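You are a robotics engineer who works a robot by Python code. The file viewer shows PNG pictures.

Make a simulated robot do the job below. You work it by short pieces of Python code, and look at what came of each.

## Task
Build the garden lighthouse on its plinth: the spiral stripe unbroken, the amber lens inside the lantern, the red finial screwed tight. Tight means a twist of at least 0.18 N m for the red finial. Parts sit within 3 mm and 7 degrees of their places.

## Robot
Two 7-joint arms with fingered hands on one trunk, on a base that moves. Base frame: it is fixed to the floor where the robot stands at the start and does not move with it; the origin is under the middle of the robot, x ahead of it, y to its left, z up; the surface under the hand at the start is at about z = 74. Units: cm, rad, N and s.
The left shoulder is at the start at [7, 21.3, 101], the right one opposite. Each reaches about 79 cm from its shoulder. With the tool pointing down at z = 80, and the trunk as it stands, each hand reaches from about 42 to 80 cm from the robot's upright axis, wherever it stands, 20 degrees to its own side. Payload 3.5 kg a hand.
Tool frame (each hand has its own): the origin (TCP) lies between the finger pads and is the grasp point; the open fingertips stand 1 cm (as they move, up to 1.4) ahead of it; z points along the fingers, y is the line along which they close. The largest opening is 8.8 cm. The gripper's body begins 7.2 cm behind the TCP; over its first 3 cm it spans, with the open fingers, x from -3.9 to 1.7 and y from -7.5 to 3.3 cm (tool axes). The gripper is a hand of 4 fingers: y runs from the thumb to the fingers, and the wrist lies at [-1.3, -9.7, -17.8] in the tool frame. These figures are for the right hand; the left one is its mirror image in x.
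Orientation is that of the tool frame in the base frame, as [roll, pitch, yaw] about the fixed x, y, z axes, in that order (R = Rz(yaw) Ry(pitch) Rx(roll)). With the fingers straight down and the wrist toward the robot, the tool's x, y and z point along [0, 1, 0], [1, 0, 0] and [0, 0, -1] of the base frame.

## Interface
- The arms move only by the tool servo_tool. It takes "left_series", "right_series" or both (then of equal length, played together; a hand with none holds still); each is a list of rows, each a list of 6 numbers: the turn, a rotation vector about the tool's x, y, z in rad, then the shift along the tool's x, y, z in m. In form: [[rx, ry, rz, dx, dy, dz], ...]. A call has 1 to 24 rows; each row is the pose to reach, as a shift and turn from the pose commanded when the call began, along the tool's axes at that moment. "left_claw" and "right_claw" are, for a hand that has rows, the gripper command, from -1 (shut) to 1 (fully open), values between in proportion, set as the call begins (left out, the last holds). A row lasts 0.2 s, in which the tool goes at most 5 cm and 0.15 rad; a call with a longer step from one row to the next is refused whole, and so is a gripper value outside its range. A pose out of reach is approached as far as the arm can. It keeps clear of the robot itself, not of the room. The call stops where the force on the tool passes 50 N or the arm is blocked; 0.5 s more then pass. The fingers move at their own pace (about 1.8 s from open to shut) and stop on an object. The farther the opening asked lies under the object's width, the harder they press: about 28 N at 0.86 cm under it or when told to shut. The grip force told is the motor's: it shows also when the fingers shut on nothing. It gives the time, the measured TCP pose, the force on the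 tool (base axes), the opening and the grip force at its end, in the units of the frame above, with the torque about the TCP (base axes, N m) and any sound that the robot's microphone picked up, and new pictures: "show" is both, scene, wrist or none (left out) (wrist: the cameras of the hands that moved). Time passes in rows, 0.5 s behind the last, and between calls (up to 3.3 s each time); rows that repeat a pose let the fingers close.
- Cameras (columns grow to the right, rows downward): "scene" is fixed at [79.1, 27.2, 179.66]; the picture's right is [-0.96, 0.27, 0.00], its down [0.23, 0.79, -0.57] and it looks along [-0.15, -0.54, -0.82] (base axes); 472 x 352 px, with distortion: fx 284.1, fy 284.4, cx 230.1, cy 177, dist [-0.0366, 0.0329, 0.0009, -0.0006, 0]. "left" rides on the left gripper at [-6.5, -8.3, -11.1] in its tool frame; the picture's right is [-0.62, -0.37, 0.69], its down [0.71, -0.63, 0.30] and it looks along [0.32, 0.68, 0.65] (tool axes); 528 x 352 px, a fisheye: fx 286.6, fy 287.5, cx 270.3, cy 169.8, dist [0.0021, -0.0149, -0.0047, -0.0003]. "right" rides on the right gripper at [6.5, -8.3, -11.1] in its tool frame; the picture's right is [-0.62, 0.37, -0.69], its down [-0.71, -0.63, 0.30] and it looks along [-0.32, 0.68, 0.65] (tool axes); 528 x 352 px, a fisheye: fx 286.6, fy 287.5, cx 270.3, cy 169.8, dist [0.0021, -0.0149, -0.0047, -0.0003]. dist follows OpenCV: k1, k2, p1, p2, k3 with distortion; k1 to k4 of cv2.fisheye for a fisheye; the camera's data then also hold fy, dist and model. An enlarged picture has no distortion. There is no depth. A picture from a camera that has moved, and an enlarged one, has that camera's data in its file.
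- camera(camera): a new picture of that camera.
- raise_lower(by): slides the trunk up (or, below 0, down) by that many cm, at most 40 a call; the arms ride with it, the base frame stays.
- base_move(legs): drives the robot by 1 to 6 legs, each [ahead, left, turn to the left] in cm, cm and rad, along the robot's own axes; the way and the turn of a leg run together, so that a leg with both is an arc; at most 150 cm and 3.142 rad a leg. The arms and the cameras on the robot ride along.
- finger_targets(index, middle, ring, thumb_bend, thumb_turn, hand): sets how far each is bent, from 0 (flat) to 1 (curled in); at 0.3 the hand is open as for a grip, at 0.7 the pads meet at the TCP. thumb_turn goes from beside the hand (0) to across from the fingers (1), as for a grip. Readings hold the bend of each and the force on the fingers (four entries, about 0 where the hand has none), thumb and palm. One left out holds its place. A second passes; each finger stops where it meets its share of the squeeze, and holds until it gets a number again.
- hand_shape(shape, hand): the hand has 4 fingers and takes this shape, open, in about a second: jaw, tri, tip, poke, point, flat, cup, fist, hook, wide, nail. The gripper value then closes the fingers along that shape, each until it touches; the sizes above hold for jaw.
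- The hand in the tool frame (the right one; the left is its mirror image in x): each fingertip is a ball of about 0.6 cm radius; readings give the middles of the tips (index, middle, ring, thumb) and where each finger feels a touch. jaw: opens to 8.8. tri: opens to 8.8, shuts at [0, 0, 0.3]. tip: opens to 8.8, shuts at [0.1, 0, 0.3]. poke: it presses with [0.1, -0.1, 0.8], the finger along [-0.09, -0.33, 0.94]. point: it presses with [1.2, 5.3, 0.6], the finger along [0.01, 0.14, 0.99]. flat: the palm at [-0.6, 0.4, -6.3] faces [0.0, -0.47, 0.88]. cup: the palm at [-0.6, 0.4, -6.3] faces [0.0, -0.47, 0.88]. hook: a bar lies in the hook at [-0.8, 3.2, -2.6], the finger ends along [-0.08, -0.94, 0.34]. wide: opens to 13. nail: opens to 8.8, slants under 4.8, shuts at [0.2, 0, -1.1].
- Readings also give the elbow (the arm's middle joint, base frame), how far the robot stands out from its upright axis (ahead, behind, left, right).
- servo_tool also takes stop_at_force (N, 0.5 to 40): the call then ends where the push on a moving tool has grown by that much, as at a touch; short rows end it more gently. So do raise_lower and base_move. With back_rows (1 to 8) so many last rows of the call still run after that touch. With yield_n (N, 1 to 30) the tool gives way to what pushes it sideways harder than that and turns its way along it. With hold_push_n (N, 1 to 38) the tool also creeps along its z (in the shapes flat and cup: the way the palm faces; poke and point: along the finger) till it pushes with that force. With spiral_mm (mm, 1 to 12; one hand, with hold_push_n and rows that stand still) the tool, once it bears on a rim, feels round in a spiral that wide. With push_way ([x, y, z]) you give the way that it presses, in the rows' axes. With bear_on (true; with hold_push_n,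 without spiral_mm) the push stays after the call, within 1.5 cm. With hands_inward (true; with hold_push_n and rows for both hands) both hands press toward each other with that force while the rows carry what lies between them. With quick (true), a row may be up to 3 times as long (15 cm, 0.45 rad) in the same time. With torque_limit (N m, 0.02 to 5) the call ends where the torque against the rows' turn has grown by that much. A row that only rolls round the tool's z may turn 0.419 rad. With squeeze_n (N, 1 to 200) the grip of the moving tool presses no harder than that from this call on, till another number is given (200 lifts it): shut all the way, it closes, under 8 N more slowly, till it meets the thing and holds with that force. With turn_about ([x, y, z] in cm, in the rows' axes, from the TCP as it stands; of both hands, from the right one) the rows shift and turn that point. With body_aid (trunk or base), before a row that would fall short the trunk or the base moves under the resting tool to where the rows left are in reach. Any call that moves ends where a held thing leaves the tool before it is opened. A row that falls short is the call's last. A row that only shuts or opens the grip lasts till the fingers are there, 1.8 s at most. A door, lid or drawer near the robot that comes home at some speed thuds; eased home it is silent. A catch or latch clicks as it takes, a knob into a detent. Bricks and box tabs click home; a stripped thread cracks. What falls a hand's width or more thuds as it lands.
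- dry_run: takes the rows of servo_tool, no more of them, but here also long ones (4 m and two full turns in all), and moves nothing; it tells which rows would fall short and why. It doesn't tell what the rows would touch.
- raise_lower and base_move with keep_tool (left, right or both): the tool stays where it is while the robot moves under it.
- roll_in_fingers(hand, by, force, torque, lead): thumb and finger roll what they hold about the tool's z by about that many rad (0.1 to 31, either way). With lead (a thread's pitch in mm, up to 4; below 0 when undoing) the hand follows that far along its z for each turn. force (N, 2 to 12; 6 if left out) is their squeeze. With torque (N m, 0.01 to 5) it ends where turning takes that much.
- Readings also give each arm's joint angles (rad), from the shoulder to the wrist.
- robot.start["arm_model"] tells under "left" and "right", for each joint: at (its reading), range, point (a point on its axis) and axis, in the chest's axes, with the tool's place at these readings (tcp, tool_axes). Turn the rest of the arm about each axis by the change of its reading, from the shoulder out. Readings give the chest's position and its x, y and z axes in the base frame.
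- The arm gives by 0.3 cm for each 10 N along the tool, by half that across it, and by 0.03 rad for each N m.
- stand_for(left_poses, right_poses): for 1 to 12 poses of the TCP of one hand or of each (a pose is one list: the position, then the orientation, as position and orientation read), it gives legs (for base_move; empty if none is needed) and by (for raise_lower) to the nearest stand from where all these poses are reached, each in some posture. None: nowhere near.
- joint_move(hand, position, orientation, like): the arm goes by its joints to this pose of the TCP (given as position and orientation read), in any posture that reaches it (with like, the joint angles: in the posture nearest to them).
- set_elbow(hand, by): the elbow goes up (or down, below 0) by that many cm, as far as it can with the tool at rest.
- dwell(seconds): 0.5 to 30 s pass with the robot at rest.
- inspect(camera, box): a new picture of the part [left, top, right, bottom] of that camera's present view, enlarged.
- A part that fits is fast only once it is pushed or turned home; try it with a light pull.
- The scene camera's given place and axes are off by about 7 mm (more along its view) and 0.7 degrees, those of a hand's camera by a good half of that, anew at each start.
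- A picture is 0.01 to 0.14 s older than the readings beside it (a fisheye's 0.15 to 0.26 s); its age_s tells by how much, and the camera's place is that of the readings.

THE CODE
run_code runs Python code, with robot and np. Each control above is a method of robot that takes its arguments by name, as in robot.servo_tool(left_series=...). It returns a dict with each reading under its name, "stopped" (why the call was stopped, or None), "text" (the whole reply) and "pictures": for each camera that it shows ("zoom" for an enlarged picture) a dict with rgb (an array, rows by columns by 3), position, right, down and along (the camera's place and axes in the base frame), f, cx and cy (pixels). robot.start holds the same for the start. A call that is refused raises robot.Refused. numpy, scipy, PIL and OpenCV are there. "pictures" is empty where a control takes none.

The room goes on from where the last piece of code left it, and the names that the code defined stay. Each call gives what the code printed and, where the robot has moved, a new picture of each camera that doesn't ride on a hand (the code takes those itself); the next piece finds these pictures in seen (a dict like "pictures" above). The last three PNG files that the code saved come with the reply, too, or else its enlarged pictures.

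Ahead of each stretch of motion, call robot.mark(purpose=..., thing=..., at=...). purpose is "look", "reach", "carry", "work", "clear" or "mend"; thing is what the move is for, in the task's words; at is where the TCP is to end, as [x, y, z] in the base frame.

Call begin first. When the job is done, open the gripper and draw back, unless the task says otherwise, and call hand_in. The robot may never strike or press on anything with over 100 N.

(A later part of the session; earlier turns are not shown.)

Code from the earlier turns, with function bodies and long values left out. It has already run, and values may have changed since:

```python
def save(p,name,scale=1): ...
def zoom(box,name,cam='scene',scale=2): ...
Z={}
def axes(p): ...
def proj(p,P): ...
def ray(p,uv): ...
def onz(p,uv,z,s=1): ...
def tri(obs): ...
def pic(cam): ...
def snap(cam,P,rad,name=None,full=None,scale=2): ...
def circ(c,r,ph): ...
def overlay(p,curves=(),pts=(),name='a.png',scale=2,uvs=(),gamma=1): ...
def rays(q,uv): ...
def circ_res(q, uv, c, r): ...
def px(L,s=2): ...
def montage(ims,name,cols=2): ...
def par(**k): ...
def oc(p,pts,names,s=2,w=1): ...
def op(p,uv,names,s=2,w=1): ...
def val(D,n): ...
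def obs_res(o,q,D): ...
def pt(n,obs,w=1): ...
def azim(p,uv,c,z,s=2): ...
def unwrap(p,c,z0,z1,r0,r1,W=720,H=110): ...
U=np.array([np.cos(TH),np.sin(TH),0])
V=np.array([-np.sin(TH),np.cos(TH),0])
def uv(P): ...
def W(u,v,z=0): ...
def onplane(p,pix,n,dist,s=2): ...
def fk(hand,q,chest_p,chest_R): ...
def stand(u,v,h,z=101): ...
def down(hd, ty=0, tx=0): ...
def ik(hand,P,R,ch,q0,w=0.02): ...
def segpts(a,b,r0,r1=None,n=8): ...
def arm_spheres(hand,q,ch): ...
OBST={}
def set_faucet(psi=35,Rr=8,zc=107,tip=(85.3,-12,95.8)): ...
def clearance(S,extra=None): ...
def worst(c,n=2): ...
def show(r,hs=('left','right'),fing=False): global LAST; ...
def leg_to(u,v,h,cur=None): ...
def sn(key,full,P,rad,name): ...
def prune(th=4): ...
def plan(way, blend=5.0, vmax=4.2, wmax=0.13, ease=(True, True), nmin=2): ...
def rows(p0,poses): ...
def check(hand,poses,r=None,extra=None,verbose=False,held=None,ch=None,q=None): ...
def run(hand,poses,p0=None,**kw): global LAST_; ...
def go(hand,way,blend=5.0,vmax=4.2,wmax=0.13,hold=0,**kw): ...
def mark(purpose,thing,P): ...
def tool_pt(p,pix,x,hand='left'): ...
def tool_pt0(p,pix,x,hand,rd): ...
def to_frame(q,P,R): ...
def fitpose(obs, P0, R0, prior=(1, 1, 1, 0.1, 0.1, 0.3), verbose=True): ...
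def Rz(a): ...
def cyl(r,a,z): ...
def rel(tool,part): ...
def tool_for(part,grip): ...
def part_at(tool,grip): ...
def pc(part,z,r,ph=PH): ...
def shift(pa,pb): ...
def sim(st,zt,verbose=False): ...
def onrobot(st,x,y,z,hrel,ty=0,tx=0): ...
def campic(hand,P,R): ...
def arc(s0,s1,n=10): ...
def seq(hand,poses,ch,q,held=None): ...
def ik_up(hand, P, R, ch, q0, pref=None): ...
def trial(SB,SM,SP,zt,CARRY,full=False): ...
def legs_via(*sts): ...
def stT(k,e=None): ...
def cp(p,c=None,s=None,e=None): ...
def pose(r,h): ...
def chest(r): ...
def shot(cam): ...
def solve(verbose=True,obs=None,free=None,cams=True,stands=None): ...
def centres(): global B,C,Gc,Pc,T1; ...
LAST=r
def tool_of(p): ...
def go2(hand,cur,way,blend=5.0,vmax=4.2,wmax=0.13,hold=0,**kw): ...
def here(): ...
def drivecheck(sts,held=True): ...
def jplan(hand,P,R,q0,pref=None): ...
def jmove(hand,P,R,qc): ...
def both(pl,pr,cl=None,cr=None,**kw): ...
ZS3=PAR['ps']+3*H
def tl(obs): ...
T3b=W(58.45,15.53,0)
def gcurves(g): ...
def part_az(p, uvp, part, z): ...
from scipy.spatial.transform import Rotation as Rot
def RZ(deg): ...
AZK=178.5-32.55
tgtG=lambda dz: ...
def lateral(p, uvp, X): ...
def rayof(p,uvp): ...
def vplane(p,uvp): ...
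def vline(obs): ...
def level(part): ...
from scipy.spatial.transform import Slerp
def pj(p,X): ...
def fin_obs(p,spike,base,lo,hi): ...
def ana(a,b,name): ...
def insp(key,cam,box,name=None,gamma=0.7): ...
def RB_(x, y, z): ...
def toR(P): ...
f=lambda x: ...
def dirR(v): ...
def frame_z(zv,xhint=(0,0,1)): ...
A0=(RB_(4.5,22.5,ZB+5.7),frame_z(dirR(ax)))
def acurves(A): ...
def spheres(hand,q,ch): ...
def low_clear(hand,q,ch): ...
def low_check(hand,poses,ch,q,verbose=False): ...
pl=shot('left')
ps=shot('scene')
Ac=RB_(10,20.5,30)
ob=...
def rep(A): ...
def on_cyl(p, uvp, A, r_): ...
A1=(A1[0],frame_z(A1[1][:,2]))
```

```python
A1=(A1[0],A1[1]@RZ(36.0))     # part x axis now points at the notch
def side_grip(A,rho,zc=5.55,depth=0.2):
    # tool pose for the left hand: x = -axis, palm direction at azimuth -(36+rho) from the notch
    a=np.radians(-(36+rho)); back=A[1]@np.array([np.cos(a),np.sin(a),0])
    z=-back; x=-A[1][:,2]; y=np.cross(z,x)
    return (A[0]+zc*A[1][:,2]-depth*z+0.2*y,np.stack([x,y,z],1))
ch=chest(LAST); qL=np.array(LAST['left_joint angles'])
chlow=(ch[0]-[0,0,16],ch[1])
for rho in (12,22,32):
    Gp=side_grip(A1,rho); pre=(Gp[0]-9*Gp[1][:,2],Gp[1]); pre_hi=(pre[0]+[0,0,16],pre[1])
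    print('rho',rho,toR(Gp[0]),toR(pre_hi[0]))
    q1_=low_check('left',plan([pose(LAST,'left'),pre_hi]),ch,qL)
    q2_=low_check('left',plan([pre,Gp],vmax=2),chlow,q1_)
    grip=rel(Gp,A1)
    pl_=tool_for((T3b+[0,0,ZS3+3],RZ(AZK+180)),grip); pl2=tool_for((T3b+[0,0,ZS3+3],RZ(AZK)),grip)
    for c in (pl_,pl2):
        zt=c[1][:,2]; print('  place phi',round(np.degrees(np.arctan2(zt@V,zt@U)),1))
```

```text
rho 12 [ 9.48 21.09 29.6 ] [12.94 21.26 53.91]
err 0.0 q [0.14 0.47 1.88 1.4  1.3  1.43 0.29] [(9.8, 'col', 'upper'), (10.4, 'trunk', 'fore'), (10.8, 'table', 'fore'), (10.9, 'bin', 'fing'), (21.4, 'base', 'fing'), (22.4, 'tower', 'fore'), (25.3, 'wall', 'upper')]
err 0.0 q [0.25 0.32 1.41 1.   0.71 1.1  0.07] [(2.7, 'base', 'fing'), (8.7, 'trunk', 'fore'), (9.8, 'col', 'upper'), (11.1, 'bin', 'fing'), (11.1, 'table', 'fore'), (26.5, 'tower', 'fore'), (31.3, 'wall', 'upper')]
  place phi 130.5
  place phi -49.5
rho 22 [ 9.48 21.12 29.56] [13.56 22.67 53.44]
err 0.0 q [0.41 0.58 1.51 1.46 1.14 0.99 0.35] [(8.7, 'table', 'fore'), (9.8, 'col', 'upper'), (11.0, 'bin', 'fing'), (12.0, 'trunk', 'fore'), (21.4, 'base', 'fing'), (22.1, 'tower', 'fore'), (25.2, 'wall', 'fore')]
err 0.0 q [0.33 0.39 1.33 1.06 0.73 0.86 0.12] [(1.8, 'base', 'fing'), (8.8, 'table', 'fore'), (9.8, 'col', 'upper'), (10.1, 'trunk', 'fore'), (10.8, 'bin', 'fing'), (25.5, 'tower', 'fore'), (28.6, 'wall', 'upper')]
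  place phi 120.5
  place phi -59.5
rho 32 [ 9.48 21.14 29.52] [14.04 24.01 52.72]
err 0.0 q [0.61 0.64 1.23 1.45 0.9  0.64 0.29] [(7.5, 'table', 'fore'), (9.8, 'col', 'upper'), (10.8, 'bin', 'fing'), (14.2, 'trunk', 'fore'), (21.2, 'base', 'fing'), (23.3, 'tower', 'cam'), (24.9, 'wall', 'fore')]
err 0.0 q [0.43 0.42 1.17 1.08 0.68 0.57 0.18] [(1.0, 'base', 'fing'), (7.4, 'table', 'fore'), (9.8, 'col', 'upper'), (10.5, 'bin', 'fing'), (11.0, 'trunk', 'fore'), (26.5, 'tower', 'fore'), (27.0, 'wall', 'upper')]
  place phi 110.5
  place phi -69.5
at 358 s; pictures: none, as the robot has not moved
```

```python
for k in ('rod','rail','lens','lantern','roof'): OBST.pop(k,None)
for rho in (17,27):
    Gp=side_grip(A1,rho); grip=rel(Gp,A1)
    up=(Gp[0]+[0,0,16],Gp[1])
    q0,_=ik('left',*up,ch,qL)
    hov=tool_for((T3b+[0,0,ZS3+3],RZ(AZK)),grip)
    sl=Slerp([0,1],Rot.from_matrix([up[1],hov[1]]))
    print('rho',rho,'total turn',np.degrees((Rot.from_matrix(up[1]).inv()*Rot.from_matrix(hov[1])).magnitude()))
    way=[up,(RB_(17,31,64),sl(0.25).as_matrix()),(RB_(26,34,86),sl(0.62).as_matrix()),(RB_(40,16,109),sl(0.92).as_matrix()),hov]
    pp=plan(way,blend=8,vmax=3.2,wmax=0.1); print(len(pp))
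    low_check('left',pp,ch,q0,verbose=(rho==27))
```

```text
rho 17 total turn 109.46242220237376
32
err 10.649 q [ 2.97  2.57 -0.46  2.49 -0.21  0.46 -1.25] [(4.7, 'tower', 'fing'), (4.8, 'trunk', 'fore'), (7.4, 'table', 'fing'), (9.8, 'col', 'upper'), (10.8, 'bin', 'fing'), (12.8, 'wall', 'fore'), (18.0, 'base', 'fing')]
rho 27 total turn 109.46242220237376
32
[ 9.84 21.61 46.42] [0.42 0.45 1.2  1.16 0.71 0.73 0.2 ] 0.0 elb [17.11 31.6  90.91]
[10.56 22.55 48.19] [0.46 0.54 1.18 1.31 0.67 0.77 0.21] 0.0 elb [17.56 34.23 92.32]
[11.64 23.97 50.85] [0.52 0.68 1.14 1.5  0.58 0.83 0.18] 0.0 elb [17.89 37.7  94.67]
[12.72 25.39 53.5 ] [0.58 0.8  1.09 1.66 0.47 0.86 0.11] 0.0 elb [17.81 40.76 97.28]
[13.8  26.8  56.15] [ 0.64  0.93  1.03  1.79  0.32  0.87 -0.01] 0.0 elb [ 17.22  43.48 100.06]
[14.89 28.19 58.82] [ 0.69  1.06  0.98  1.9   0.16  0.86 -0.16] 0.0 elb [ 15.96  45.87 102.93]
[16.   29.41 61.55] [ 0.72  1.19  0.95  1.99  0.    0.82 -0.32] 0.0 elb [ 14.09  47.84 105.75]
[17.15 30.42 64.36] [ 0.74  1.32  0.94  2.07 -0.12  0.75 -0.47] 0.0 elb [ 11.89  49.31 108.49]
[18.32 31.22 67.22] [ 0.76  1.44  0.94  2.13 -0.2   0.66 -0.58] 0.0 elb [  9.6   50.27 111.13]
[19.51 31.82 70.13] [ 0.77  1.56  0.95  2.19 -0.25  0.56 -0.66] 0.0 elb [  7.34  50.77 113.62]
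[20.71 32.24 73.06] [ 0.78  1.67  0.97  2.23 -0.28  0.45 -0.71] 0.0 elb [  5.18  50.88 115.9 ]
[21.91 32.64 75.99] [ 0.79  1.77  1.    2.27 -0.29  0.33 -0.73] 0.0 elb [  3.17  50.69 117.99]
[23.11 33.03 78.93] [ 0.8   1.86  1.04  2.29 -0.29  0.21 -0.73] 0.0 elb [  1.36  50.28 119.83]
[24.36 33.17 81.86] [ 0.81  1.94  1.08  2.31 -0.29  0.11 -0.72] 0.0 elb [ -0.13  49.76 121.3 ]
[25.7  32.84 84.74] [ 0.82  1.99  1.11  2.34 -0.29  0.04 -0.7 ] 0.0 elb [ -1.28  49.27 122.36]
[27.09 32.   87.49] [ 0.84  2.03  1.15  2.38 -0.3  -0.01 -0.67] 0.0 elb [ -2.1   48.88 123.03]
[28.49 30.7  90.05] [ 0.86  2.05  1.19  2.43 -0.3  -0.01 -0.65] 0.0 elb [ -2.58  48.65 123.31]
[29.88 29.01 92.38] [ 0.88  2.06  1.22  2.49 -0.31  0.01 -0.62] 0.0 elb [ -2.71  48.62 123.25]
[31.26 27.23 94.65] [ 1.53  2.2   0.99  2.51  0.14  0.02 -0.59] 0.47 elb [ -8.86  46.49 115.73]
[32.64 25.46 96.91] [ 2.    2.35  0.89  2.51  0.51  0.01 -0.55] 1.367 elb [ -9.92  43.89 107.15]
[34.03 23.68 99.18] [ 2.16  2.34  0.84  2.51  0.57  0.02 -0.5 ] 2.146 elb [ -8.05  43.96 104.59]
[ 35.41  21.91 101.45] [ 2.29  2.31  0.77  2.51  0.58  0.05 -0.45] 2.786 elb [ -5.68  44.45 102.97]
[ 36.79  20.12 103.72] [ 2.43  2.26  0.68  2.51  0.57  0.09 -0.41] 3.262 elb [ -2.96  45.13 101.98]
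[ 38.26  18.13 105.73] [ 2.56  2.19  0.53  2.51  0.49  0.16 -0.38] 3.516 elb [  0.13  46.21 102.05]
[ 39.83  15.81 107.26] [ 2.68  2.01  0.28  2.51  0.24  0.28 -0.38] 3.458 elb [  3.94  48.35 104.93]
[ 41.47  13.25 108.23] [ 2.97  2.07 -0.    2.51  0.22  0.41 -0.44] 3.013 elb [  7.09  47.14 102.19]
[ 43.09  10.53 108.61] [ 2.97  2.52 -0.    2.51  0.35  0.47 -0.76] 3.193 elb [ 5.41 38.46 92.57]
[ 44.68   7.76 108.52] [ 2.97  2.57 -0.17  2.51  0.16  0.51 -0.95] 3.984 elb [ 5.2  36.95 91.58]
[ 46.25   4.98 108.36] [ 2.97  2.57 -0.28  2.51  0.03  0.5  -1.06] 5.841 elb [ 5.1  36.69 91.42]
[ 47.6    2.6  108.22] [ 2.97  2.57 -0.34  2.5  -0.03  0.47 -1.11] 7.881 elb [ 5.02 36.54 91.33]
[ 48.5    1.02 108.13] [ 2.97  2.57 -0.38  2.48 -0.05  0.43 -1.13] 9.333 elb [ 4.98 36.46 91.29]
[ 48.95   0.22 108.08] [ 2.97  2.57 -0.39  2.47 -0.07  0.42 -1.15] 10.078 elb [ 4.96 36.43 91.27]
err 10.078 q [ 2.97  2.57 -0.39  2.47 -0.07  0.42 -1.15] [(3.7, 'tower', 'fing'), (6.1, 'trunk', 'fore'), (6.7, 'table', 'fing'), (9.8, 'col', 'upper'), (10.5, 'bin', 'fing'), (12.6, 'wall', 'upper'), (16.9, 'base', 'fing')]
at 358 s; pictures: none, as the robot has not moved
```

```python
rng=np.random.default_rng(1)
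RG=np.array(robot.start['arm_model']['left']['range'])
def multi(hand,P,R,ch,n=40):
    sols=[]
    for i in range(n):
        q0=RG[:,0]+rng.random(7)*(RG[:,1]-RG[:,0])
        q_,e=ik(hand,P,R,ch,q0,w=0.001); q_,e=ik(hand,P,R,ch,q_,w=0.001)
        if e<0.02: sols.append(q_)
    return sols
Gp=side_grip(A1,22); grip=rel(Gp,A1)
hov=tool_for((T3b+[0,0,ZS3+3],RZ(AZK)),grip)
for dz in (0,-16):
    c_=(ch[0]+[0,0,dz],ch[1]); print('dz',dz)
    S=multi('left',*hov,c_)
    for q_ in sorted(S,key=lambda x:x[2])[::2]:
        m=np.minimum(q_-RG[:,0],RG[:,1]-q_).min()
        print(q_,'margin',round(m,2),'elb',toR(arm_spheres('left',q_,c_)['fore'][0][0]))
```

```text
dz 0
[ 2.43 -0.38  0.15  2.32 -0.41  1.52  1.34] margin 0.02 elb [ 26.66   9.95 135.49]
[ 1.42  0.54  0.99  2.28 -1.45  0.99 -1.08] margin 0.01 elb [ 32.75  34.39 111.22]
[1.93 0.22 1.   2.28 1.47 1.6  2.06] margin 0.0 elb [ 34.7   25.37 125.66]
[ 1.41  0.55  1.01  2.28 -1.44  0.98 -1.09] margin 0.03 elb [ 32.64  34.52 110.97]
[ 1.34  0.58  1.1   2.28 -1.37  0.97 -1.11] margin 0.1 elb [ 31.87  35.22 109.41]
[ 1.29  0.59  1.16  2.29 -1.33  0.96 -1.12] margin 0.14 elb [ 31.34  35.59 108.4 ]
[ 1.02  0.63  1.49  2.3  -1.11  0.92 -1.19] margin 0.22 elb [ 28.33  36.47 103.21]
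[ 0.85  0.62  1.7   2.3  -0.97  0.89 -1.24] margin 0.21 elb [ 26.18  36.19 100.  ]
[ 0.72  0.6   1.85  2.31 -0.87  0.88 -1.28] margin 0.21 elb [24.43 35.54 97.65]
[ 0.27  0.31  2.41  2.32 -0.42  0.83 -1.46] margin 0.16 elb [16.47 28.55 89.65]
dz -16
[-0.83  2.55 -1.87  2.35  0.84  1.01  1.24] margin 0.02 elb [ 26.48  35.5  117.63]
[-0.84  2.55 -1.86  2.35  0.85  1.01  1.24] margin 0.02 elb [ 26.56  35.55 117.49]
[-0.88  2.54 -1.81  2.35  0.88  1.02  1.22] margin 0.03 elb [ 27.03  35.83 116.67]
[ 2.97 -0.03  0.45  2.36  0.11  0.96  1.61] margin 0.0 elb [ 14.39  19.12 129.26]
[2.93 0.04 0.5  2.36 0.17 0.96 1.58] margin 0.03 elb [ 15.28  20.95 129.09]
[2.7  0.35 0.8  2.36 0.49 0.98 1.41] margin 0.15 elb [ 20.56  29.59 125.58]
[2.51 0.5  1.04 2.36 0.68 1.   1.32] margin 0.16 elb [ 23.83  33.36 121.69]
[2.5  0.51 1.06 2.36 0.69 1.   1.31] margin 0.16 elb [ 24.07  33.58 121.36]
[2.   0.64 1.63 2.35 1.06 1.04 1.13] margin 0.17 elb [ 29.66  36.68 111.48]
[ 0.98  0.15  2.22  2.33 -1.38  1.45 -2.15] margin 0.09 elb [32.22 23.45 85.71]
[ 0.94  0.13  2.26  2.34 -1.29  1.44 -2.11] margin 0.18 elb [31.67 22.96 84.74]
at 358 s; pictures: none, as the robot has not moved
```

```python
RHO=22
Gp=side_grip(A1,RHO); pre=(Gp[0]-9*Gp[1][:,2],Gp[1]); pre_hi=(pre[0]+[0,0,15.5],pre[1])
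pp=plan([pose(LAST,'left'),pre_hi],vmax=1.5,wmax=0.08)
d=robot.dry_run(left_series=rows(pose(LAST,'left'),pp)); print(d['text'])
mark('mend','fallen gallery with lantern',pre[0])
r=run('left',pp,squeeze_n=14)
r=robot.finger_targets(index=0.28,middle=0.28,ring=0.0,thumb_bend=0.28,thumb_turn=1,hand='left'); show(r,('left',),True)
r=robot.raise_lower(by=-15.5); show(r,('left','right'),True)
print(toR(pose(LAST,'left')[0]),toR(pre[0]))
```

```text
every row is in reach
left fingertips at the last pose, as now bent (base frame): [[44.3, 21.5, 50.8], [43.9, 22.9, 51.1], [41.3, 20.5, 57.9], [36.6, 16.9, 54.6]]
t 359.4 stopped: None base [ 9.59 15.83] -0.3 chest z 116.79 {}
  left uv [23.35 38.34 52.98] hd 67.3 z [-0.46 -0.17 -0.87] F [0.3, -0.1, 0.0] M [0.02, -0.03, 0.01] w 8.7 grip 0.1 q [0.457, 0.56, 1.428, 1.435, 1.098, 0.951, 0.375] elb [28.03 50.2  92.57]
   tips [[-0.68, 4.69, 0.28], [0.72, 4.95, 0.3], [2.05, -0.61, -4.68], [-0.09, -5.01, 0.13]] bend [0.31, 0.3, 0.95, 0.33, 0.97] ff [0.0, 0.1, 0.1, 0.0, 0.1, 0.0] {}
t 360.7 stopped: None base [ 9.59 15.83] -0.3 chest z 116.79 {}
  left uv [23.36 38.36 52.97] hd 67.4 z [-0.45 -0.17 -0.87] F [0.2, -0.2, 0.7] M [0.05, 0.01, 0.04] w 8.73 grip 0.1 q [0.457, 0.559, 1.428, 1.433, 1.098, 0.951, 0.374] elb [28.23 50.41 92.87]
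   tips [[-0.47, 5.1, 0.27], [0.92, 5.13, 0.29], [2.19, -0.24, -3.15], [-0.02, -5.17, 0.13]] bend [0.29, 0.28, 0.84, 0.29, 0.97] ff [0.0, 0.0, 0.1, 0.1, 0.0, 0.0] {}
t 363.1 stopped: None base [ 9.59 15.83] -0.3 chest z 101.32 {}
  left uv [23.52 38.37 37.5 ] hd 67.4 z [-0.45 -0.17 -0.87] F [-0.6, 0.2, 0.2] M [0.0, 0.0, -0.05] w 8.73 grip 0.1 q [0.456, 0.562, 1.433, 1.438, 1.101, 0.955, 0.375] elb [28.24 50.57 77.37]
   tips [[-0.47, 5.1, 0.27], [0.92, 5.13, 0.29], [2.44, 4.1, -0.89], [-0.02, -5.17, 0.13]] bend [0.29, 0.28, 0.41, 0.33, 0.97] ff [0.1, 0.0, 0.0, 0.0, 0.1, 0.0] {}
  right uv [47.07 -8.35 89.04] hd 62.0 z [ 0.21  0.37 -0.9 ] F [0.0, 0.7, 0.9] M [0.02, -0.02, 0.0] w 6.6 grip 0.1 q [2.74, 0.452, -0.757, 2.251, -1.143, -0.461, -1.473] elb [ 28.35 -20.13 123.88]
   tips [[0.01, 3.87, 0.28], [-0.82, -0.34, -4.03], [-2.05, -0.62, -4.72], [0.01, -4.02, 0.25]] bend [0.4, 0.93, 0.95, 0.39, 1.0] ff [0.0, 0.0, 0.0, 0.0, 0.0, 0.1] {}
[13.81 22.61 37.5 ] [13.56 22.67 37.44]
at 363 s; pictures: scene
```

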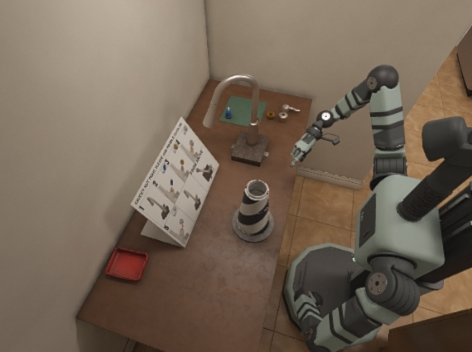

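```python
pl=shot('left'); tool=tool_of(pl); save(pl,'l0.png',2)
sn('A',pl,A1[0]+6.5*A1[1][:,2],9,'l.png')
overlay(Z['A'],acurves(A1),name='l2.png',scale=2,gamma=0.6)
```

```text
at 363 s; pictures: l0.png, l.png, l2.png
```

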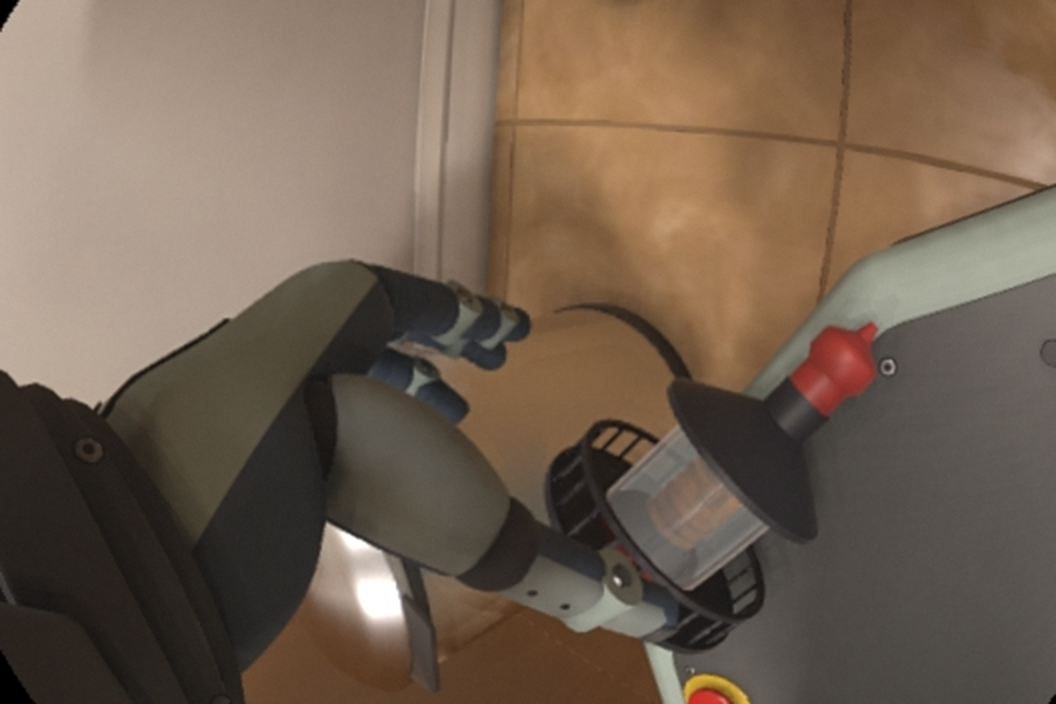

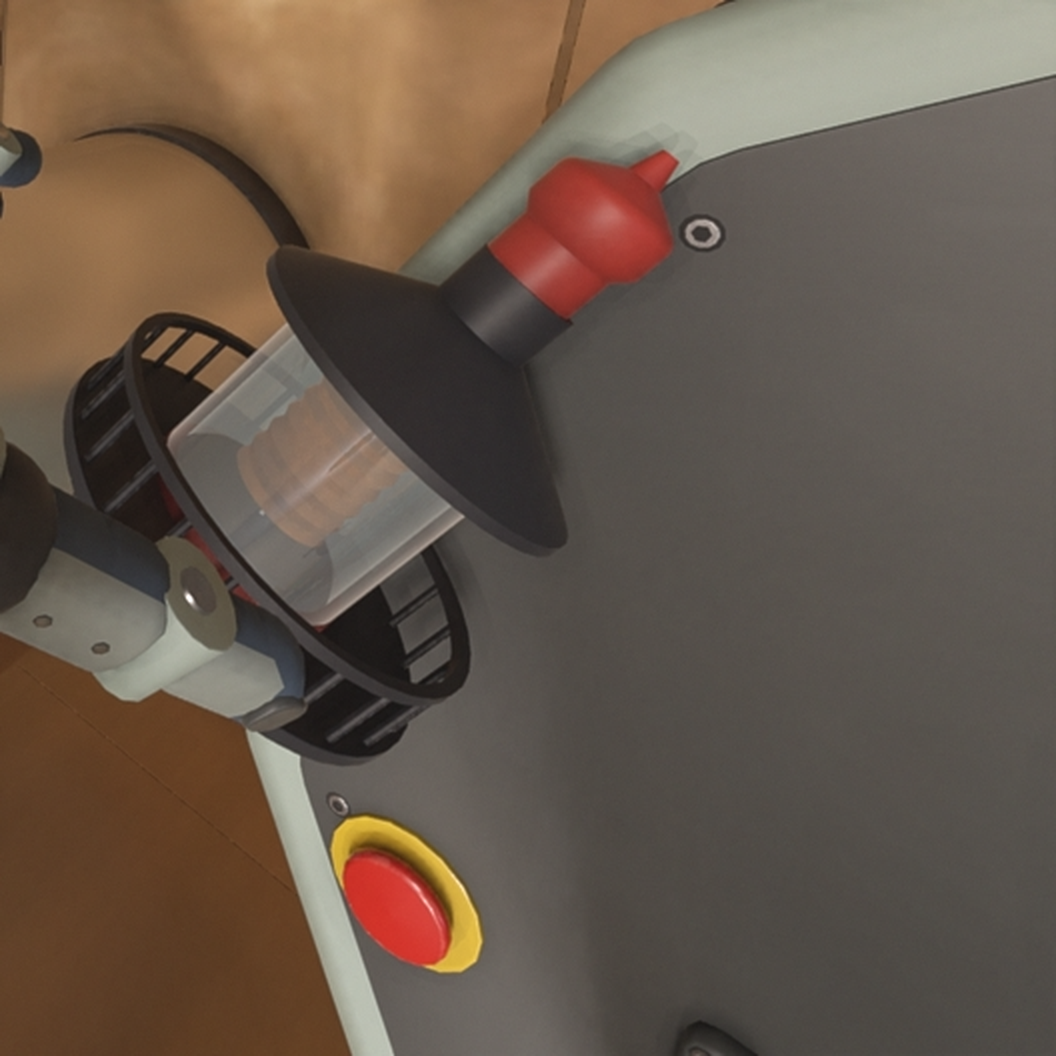

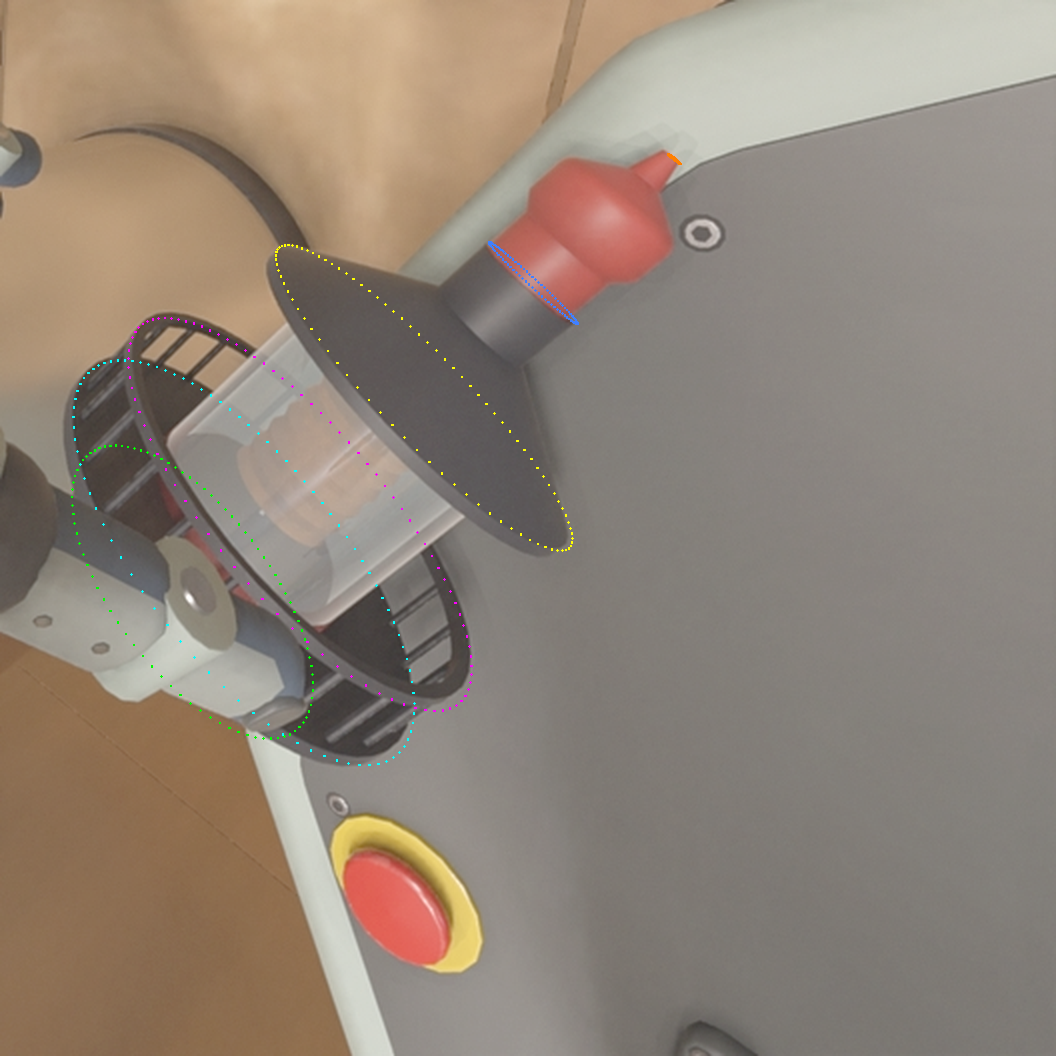

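```python
ob2=[('p',Z['A'],(671,156),(0,0,14.6)),('p',Z['A'],(529,283),(0,0,10.93)),
 ('c',Z['A'],[(268,262),(278,312),(320,372),(400,458),(470,520),(520,552)],(7.3,4.28)),
 ('c',Z['A'],[(285,245),(568,532),(556,548)],(7.62,4.28)),
 ('c',Z['A'],[(165,312),(210,322),(250,345),(455,592),(469,650),(460,692)],(3.74,5.32)),
 ('c',Z['A'],[(66,420),(66,455),(75,490),(275,738),(330,762),(360,765)],(1.42,5.43))]
A2=fitpose(ob2,A1[0],A1[1],prior=(1,1,1,0.1,0.1,0.001)); rep(A2)
A3=fitpose(ob2+ob[:8],A1[0],A1[1],prior=(1,1,1,0.1,0.1,0.001)); rep(A3)
for A in (A2,A3):
    c=A[0]+5.75*A[1][:,2]; print(tool[1].T@(c-tool[0]),tool[1].T@A[1][:,2])
overlay(Z['A'],acurves(A2),name='l2.png',scale=2,gamma=0.6)
```

```text
fit [14.41 39.51 30.87] axis [ 0.82 -0.49 -0.3 ] az -97.1 sd [0.02 0.02 0.03 0.   0.01 0.  ] rms [0.9, 0.9, 1.3, 1.1, 1.1, 1.4]
bottom [ 4.7  23.71 30.87] spike [16.7  16.69 26.43] az -30.326772754337814 slope -17.67358283007835 lantern mid [ 9.22 21.06 29.2 ]
fit [14.54 39.43 31.05] axis [ 0.82 -0.49 -0.31] az -96.5 sd [0.01 0.01 0.02 0.   0.   0.  ] rms [1.7, 1.9, 2.2, 2.5, 1.0, 2.4, 0.8, 4.0, 1.8, 5.3, 2.4, 4.5, 0.9, 1.5]
bottom [ 4.83 23.63 31.05] spike [16.79 16.59 26.54] az -30.47481005677063 slope -18.001098681002215 lantern mid [ 9.33 20.97 29.35]
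[0.03 0.15 9.52] [-1.   -0.01 -0.02]
[-0.06  0.06  9.35] [-1.   -0.01 -0.01]
at 363 s; pictures: l2.png
```

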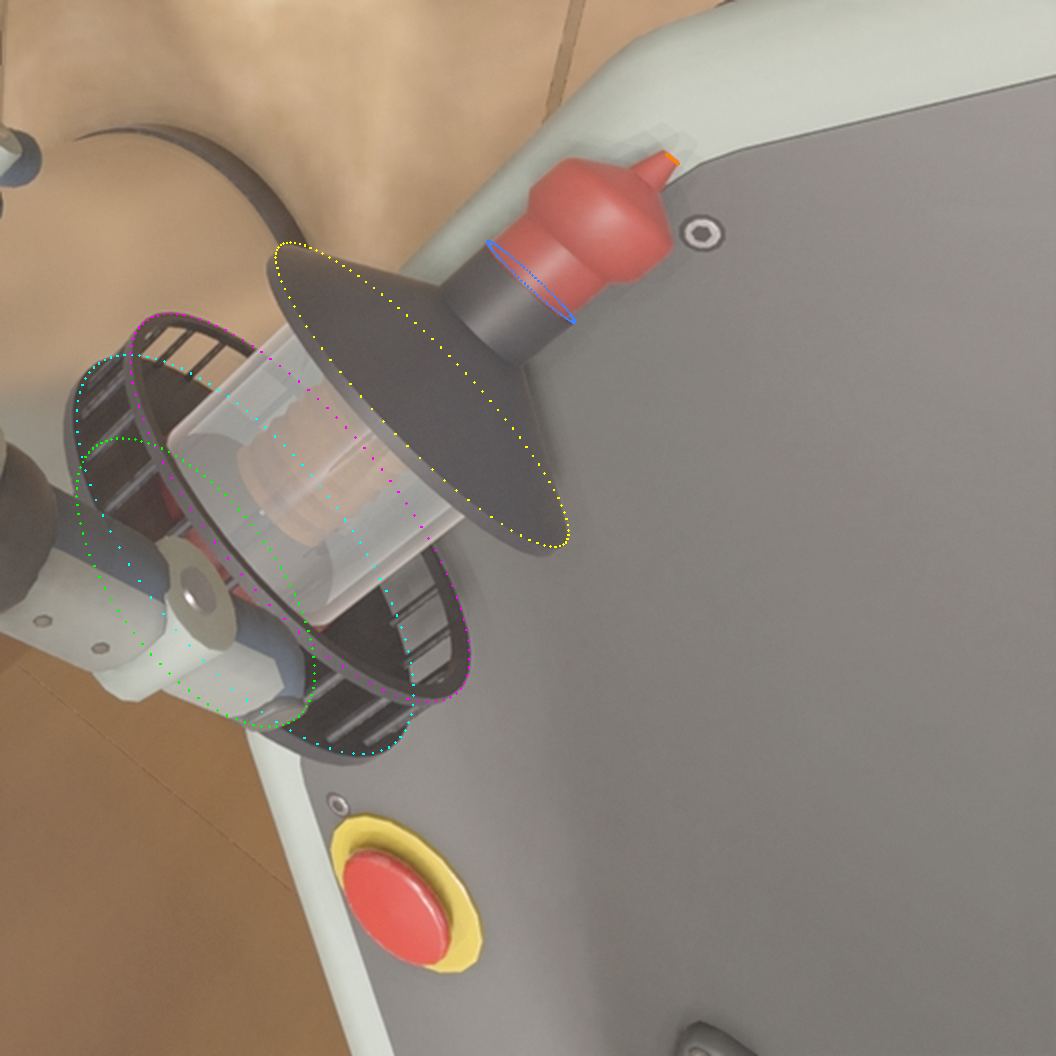

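```python
import inspect as _ins
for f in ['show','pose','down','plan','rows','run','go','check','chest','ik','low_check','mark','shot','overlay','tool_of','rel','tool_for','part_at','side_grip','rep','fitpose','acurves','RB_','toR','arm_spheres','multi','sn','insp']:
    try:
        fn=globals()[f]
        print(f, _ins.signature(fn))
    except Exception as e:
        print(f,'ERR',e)
pl=shot('left')
ps=shot('scene')
print(pl.keys())
from PIL import Image
Image.fromarray(pl['rgb']).resize((1056,704),Image.LANCZOS).save('l.png')
Image.fromarray(ps['rgb']).resize((944,704),Image.LANCZOS).save('s.png')
print(LAST['text'][:3000])
```

```text
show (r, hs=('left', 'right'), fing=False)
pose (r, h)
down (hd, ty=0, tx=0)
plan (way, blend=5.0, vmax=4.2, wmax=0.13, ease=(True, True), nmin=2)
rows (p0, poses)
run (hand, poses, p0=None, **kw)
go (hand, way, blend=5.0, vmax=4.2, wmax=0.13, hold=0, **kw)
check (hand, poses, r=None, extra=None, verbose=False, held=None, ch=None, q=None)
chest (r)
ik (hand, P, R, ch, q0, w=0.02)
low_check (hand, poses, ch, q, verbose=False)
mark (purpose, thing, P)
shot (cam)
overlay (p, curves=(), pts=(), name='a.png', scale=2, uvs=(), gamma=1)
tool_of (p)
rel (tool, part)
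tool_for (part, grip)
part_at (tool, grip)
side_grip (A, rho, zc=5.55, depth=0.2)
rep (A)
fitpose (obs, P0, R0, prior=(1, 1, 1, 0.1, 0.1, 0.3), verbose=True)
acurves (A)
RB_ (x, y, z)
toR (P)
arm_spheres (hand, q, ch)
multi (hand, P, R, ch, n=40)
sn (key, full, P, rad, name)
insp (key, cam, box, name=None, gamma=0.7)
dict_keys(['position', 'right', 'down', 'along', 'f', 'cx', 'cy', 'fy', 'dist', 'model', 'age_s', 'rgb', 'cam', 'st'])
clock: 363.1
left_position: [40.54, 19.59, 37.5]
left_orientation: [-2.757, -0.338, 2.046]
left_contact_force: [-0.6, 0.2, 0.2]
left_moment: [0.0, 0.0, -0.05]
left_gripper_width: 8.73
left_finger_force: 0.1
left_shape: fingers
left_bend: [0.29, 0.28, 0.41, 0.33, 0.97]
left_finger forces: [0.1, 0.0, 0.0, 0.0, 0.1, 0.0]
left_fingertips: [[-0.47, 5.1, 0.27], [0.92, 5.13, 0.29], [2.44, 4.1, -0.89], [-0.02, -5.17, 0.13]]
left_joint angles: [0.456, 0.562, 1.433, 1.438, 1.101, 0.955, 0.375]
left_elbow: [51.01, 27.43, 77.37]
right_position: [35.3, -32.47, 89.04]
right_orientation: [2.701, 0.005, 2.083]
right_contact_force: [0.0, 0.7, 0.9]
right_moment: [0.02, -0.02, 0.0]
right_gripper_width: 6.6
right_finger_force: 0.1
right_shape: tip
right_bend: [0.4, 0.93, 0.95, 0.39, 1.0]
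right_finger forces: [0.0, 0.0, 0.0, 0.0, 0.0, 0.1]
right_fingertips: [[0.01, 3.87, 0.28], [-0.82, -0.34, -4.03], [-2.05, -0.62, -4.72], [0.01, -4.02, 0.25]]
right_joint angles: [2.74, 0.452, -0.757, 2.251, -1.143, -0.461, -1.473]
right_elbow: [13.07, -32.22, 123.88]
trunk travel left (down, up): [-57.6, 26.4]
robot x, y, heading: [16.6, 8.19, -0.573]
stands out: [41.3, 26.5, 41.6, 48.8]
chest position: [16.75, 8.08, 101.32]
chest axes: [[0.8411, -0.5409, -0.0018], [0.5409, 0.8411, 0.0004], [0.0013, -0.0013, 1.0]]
at 363 s; pictures: l.png, s.png
```

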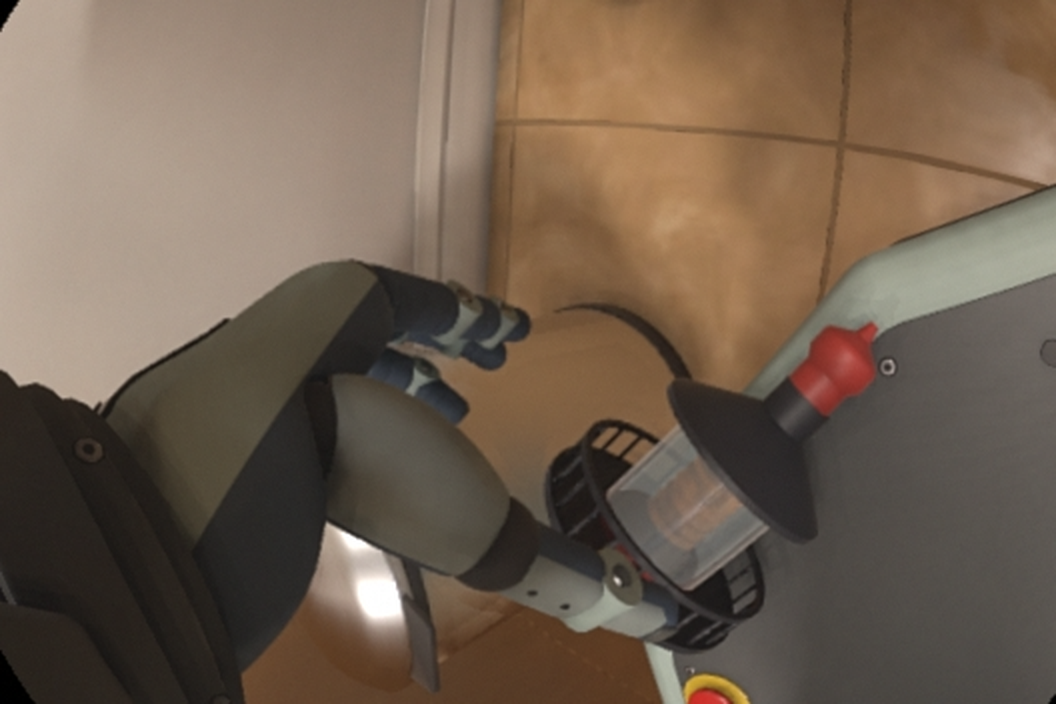

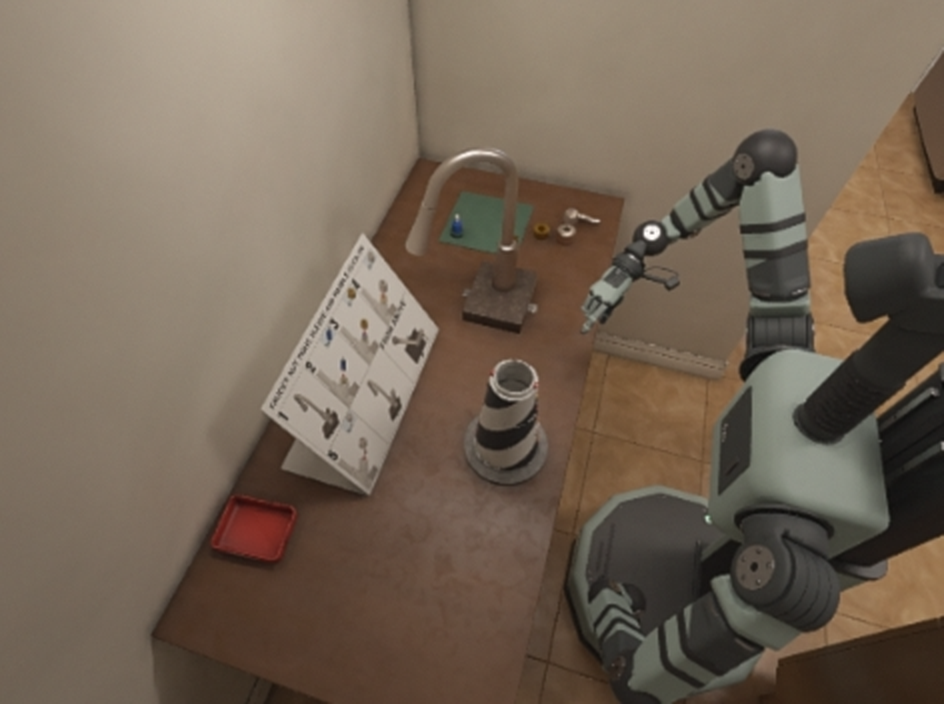

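```python
r=robot.finger_targets(ring=0.0,hand='left')
show(r,('left',),True)
print(r['left_bend'],r['left_fingertips'])
pl=shot('left')
tool=tool_of(pl)
print(tool)
rep(A3)
overlay(pl,acurves(A3),name='a.png',scale=2,gamma=0.8)
g=rel(tool,A3)
print(g)
```

```text
t 364.4 stopped: None base [ 9.59 15.83] -0.3 chest z 101.31 {}
  left uv [23.51 38.35 37.46] hd 67.4 z [-0.45 -0.17 -0.87] F [-0.3, 0.2, -0.4] M [-0.04, -0.01, -0.03] w 8.73 grip 0.0 q [0.454, 0.562, 1.433, 1.436, 1.101, 0.955, 0.374] elb [27.76 50.22 77.13]
   tips [[-0.47, 5.1, 0.27], [0.92, 5.13, 0.29], [2.51, 5.82, -0.99], [-0.02, -5.17, 0.13]] bend [0.29, 0.28, 0.24, 0.26, 0.97] ff [0.0, 0.0, 0.0, 0.0, 0.1, 0.0] {}
[0.29, 0.28, 0.24, 0.26, 0.97] [[-0.47, 5.1, 0.27], [0.92, 5.13, 0.29], [2.51, 5.82, -0.99], [-0.02, -5.17, 0.13]]
(array([40.24, 19.62, 37.46]), array([[-0.43,  0.77, -0.47],
       [ 0.84,  0.53,  0.1 ],
       [ 0.33, -0.35, -0.88]]))
bottom [ 4.83 23.63 31.05] spike [16.79 16.59 26.54] az -30.47481005677063 slope -18.001098681002215 lantern mid [ 9.33 20.97 29.35]
(array([5.69, 0.15, 9.39]), array([[ 0.02, -0.  , -1.  ],
       [-0.83, -0.55, -0.01],
       [-0.55,  0.83, -0.02]]))
at 364 s; pictures: scene, a.png
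```

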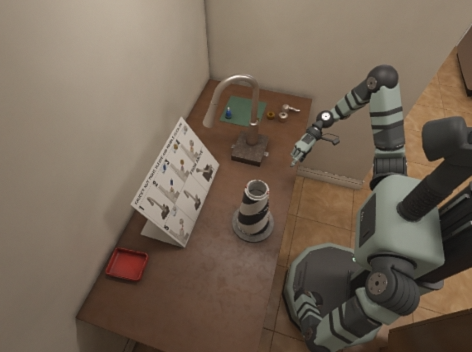

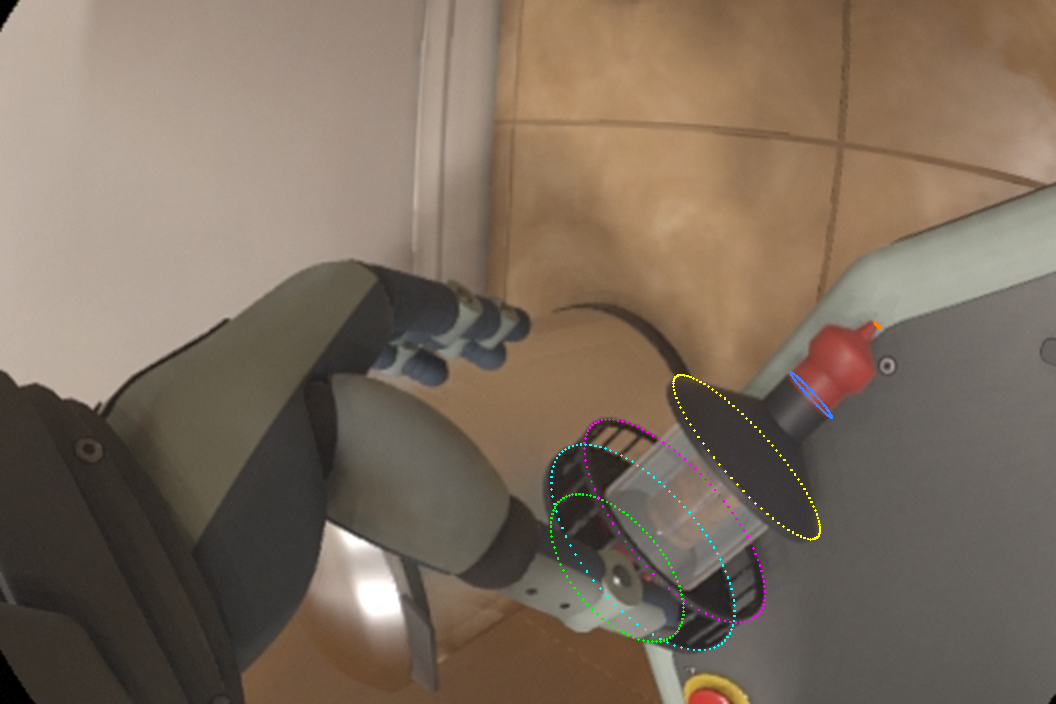

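```python
c=robot.camera('left')
print([k for k in c.keys()])
print(c['text'][:1500])
```

```text
Traceback (most recent call last):
  File "code202", line 1, in <module>
    c=robot.camera('left')
TypeError: Robot.__getattr__.<locals>.call() takes 0 positional arguments but 1 was given
at 364 s; pictures: none, as the robot has not moved
```

```python
c=robot.camera(camera='left')
print([k for k in c.keys()])
print(c['text'][:1500])
pl=shot('left')
overlay(pl,acurves(A3),name='a.png',scale=2,gamma=0.8)
```

```text
['stopped', 'text', 'taken', 'pictures']
taken
at 364 s; pictures: a.png
```

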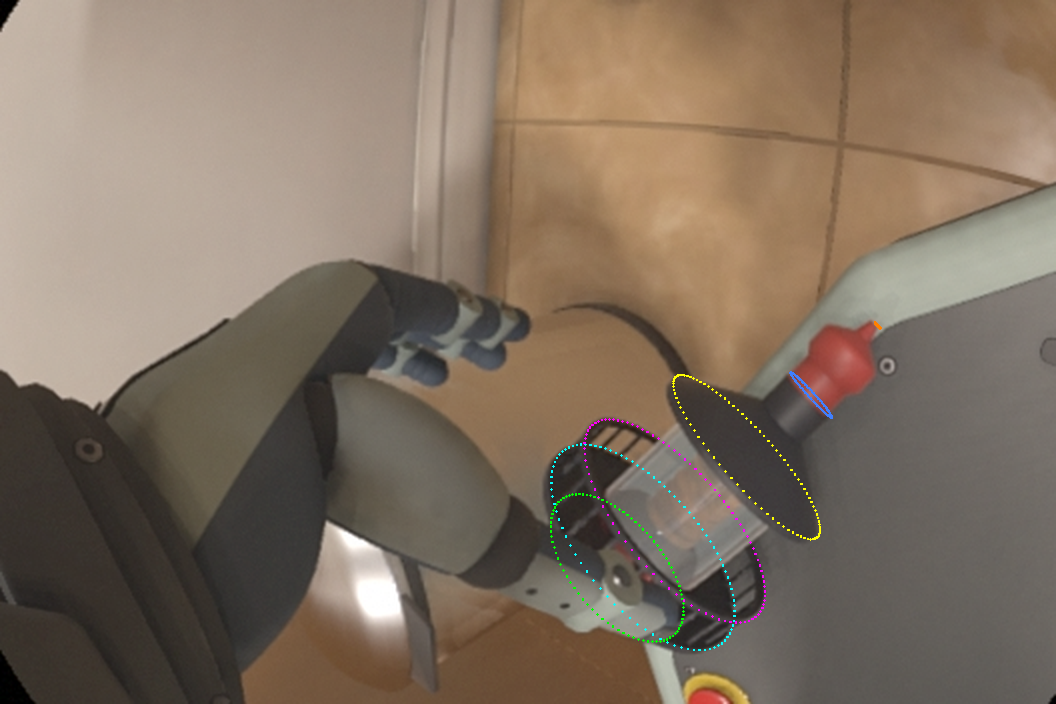

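```python
P,R=tool
goal=P+R@np.array([0,0.3,9.25])
mark('mend','fallen lighthouse top (grasp by the lantern)',goal)
rws=[[0,0,0,0,0.003*s/4.5,s/100] for s in (0.7,1.8,3.0,4.0,4.5,4.5,4.5,4.5)]
r=robot.servo_tool(left_series=rws,stop_at_force=4)
show(r,('left',),True)
```

```text
t 367.3 stopped: None base [ 9.59 15.83] -0.3 chest z 101.31 {}
  left uv [21.48 37.79 33.55] hd 67.2 z [-0.46 -0.17 -0.87] F [-0.3, 0.1, 0.2] M [0.02, 0.0, -0.01] w 8.73 grip 0.0 q [0.415, 0.473, 1.335, 1.248, 0.887, 0.894, 0.251] elb [27.36 47.84 75.65]
   tips [[-0.47, 5.1, 0.27], [0.92, 5.13, 0.29], [2.68, 7.84, -1.65], [-0.02, -5.17, 0.13]] bend [0.29, 0.28, 0.04, 0.35, 0.98] ff [0.1, 0.0, 0.1, 0.0, 0.1, 0.0] {}
at 367 s; pictures: scene
```

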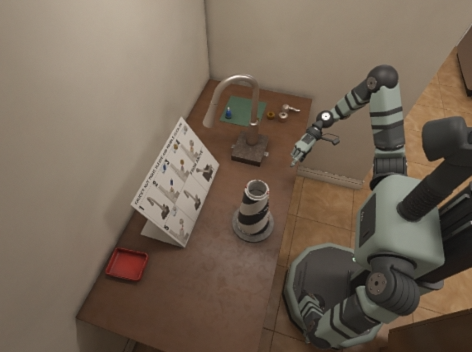

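```python
pl=shot('left')
tool=tool_of(pl)
overlay(pl,acurves(A3),name='a.png',scale=2,gamma=0.7)
g=rel(tool,A3)
print(g, g[0]+g[1][:,2]*5.75)
```

```text
(array([ 5.74, -0.27,  5.01]), array([[ 0.02, -0.01, -1.  ],
       [-0.83, -0.55, -0.01],
       [-0.55,  0.83, -0.02]])) [-0.01 -0.36  4.92]
at 367 s; pictures: a.png
```

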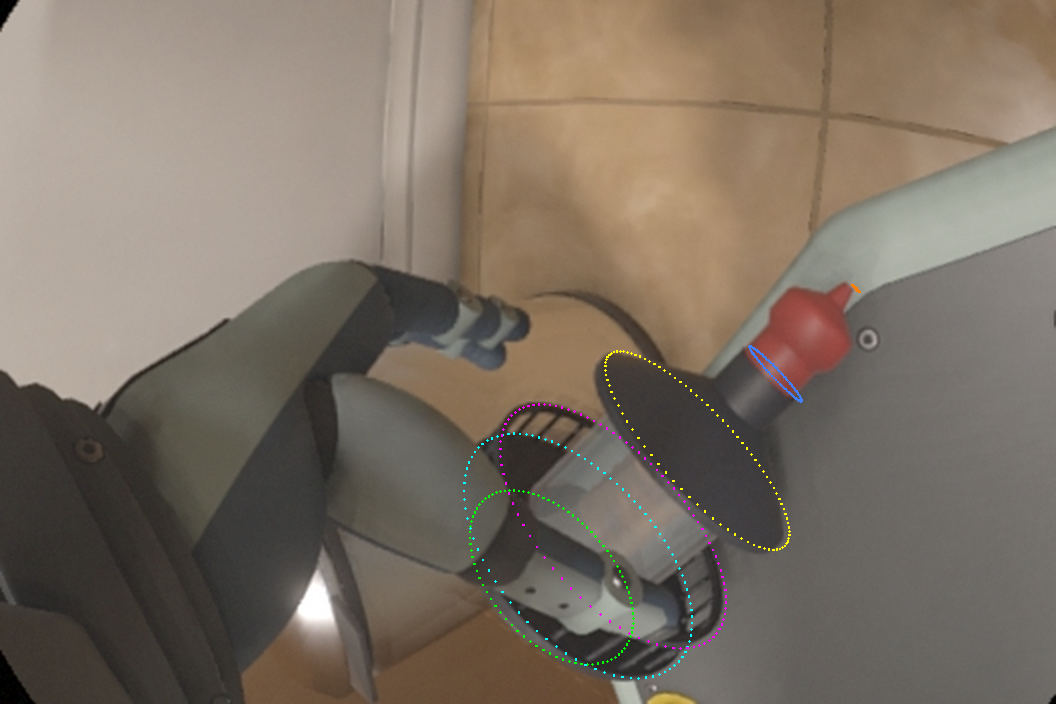

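```python
Pm=A3[0]+A3[1][:,2]*7
sn('f1',pl,Pm,9.5,'z1.png')
overlay(Z['f1'],acurves(A3),name='z2.png',scale=2,gamma=0.6)
print(Z['f1']['rgb'].shape, Z['f1']['f'])
```

```text
(528, 528, 3) 358.8
at 367 s; pictures: z1.png, z2.png
```

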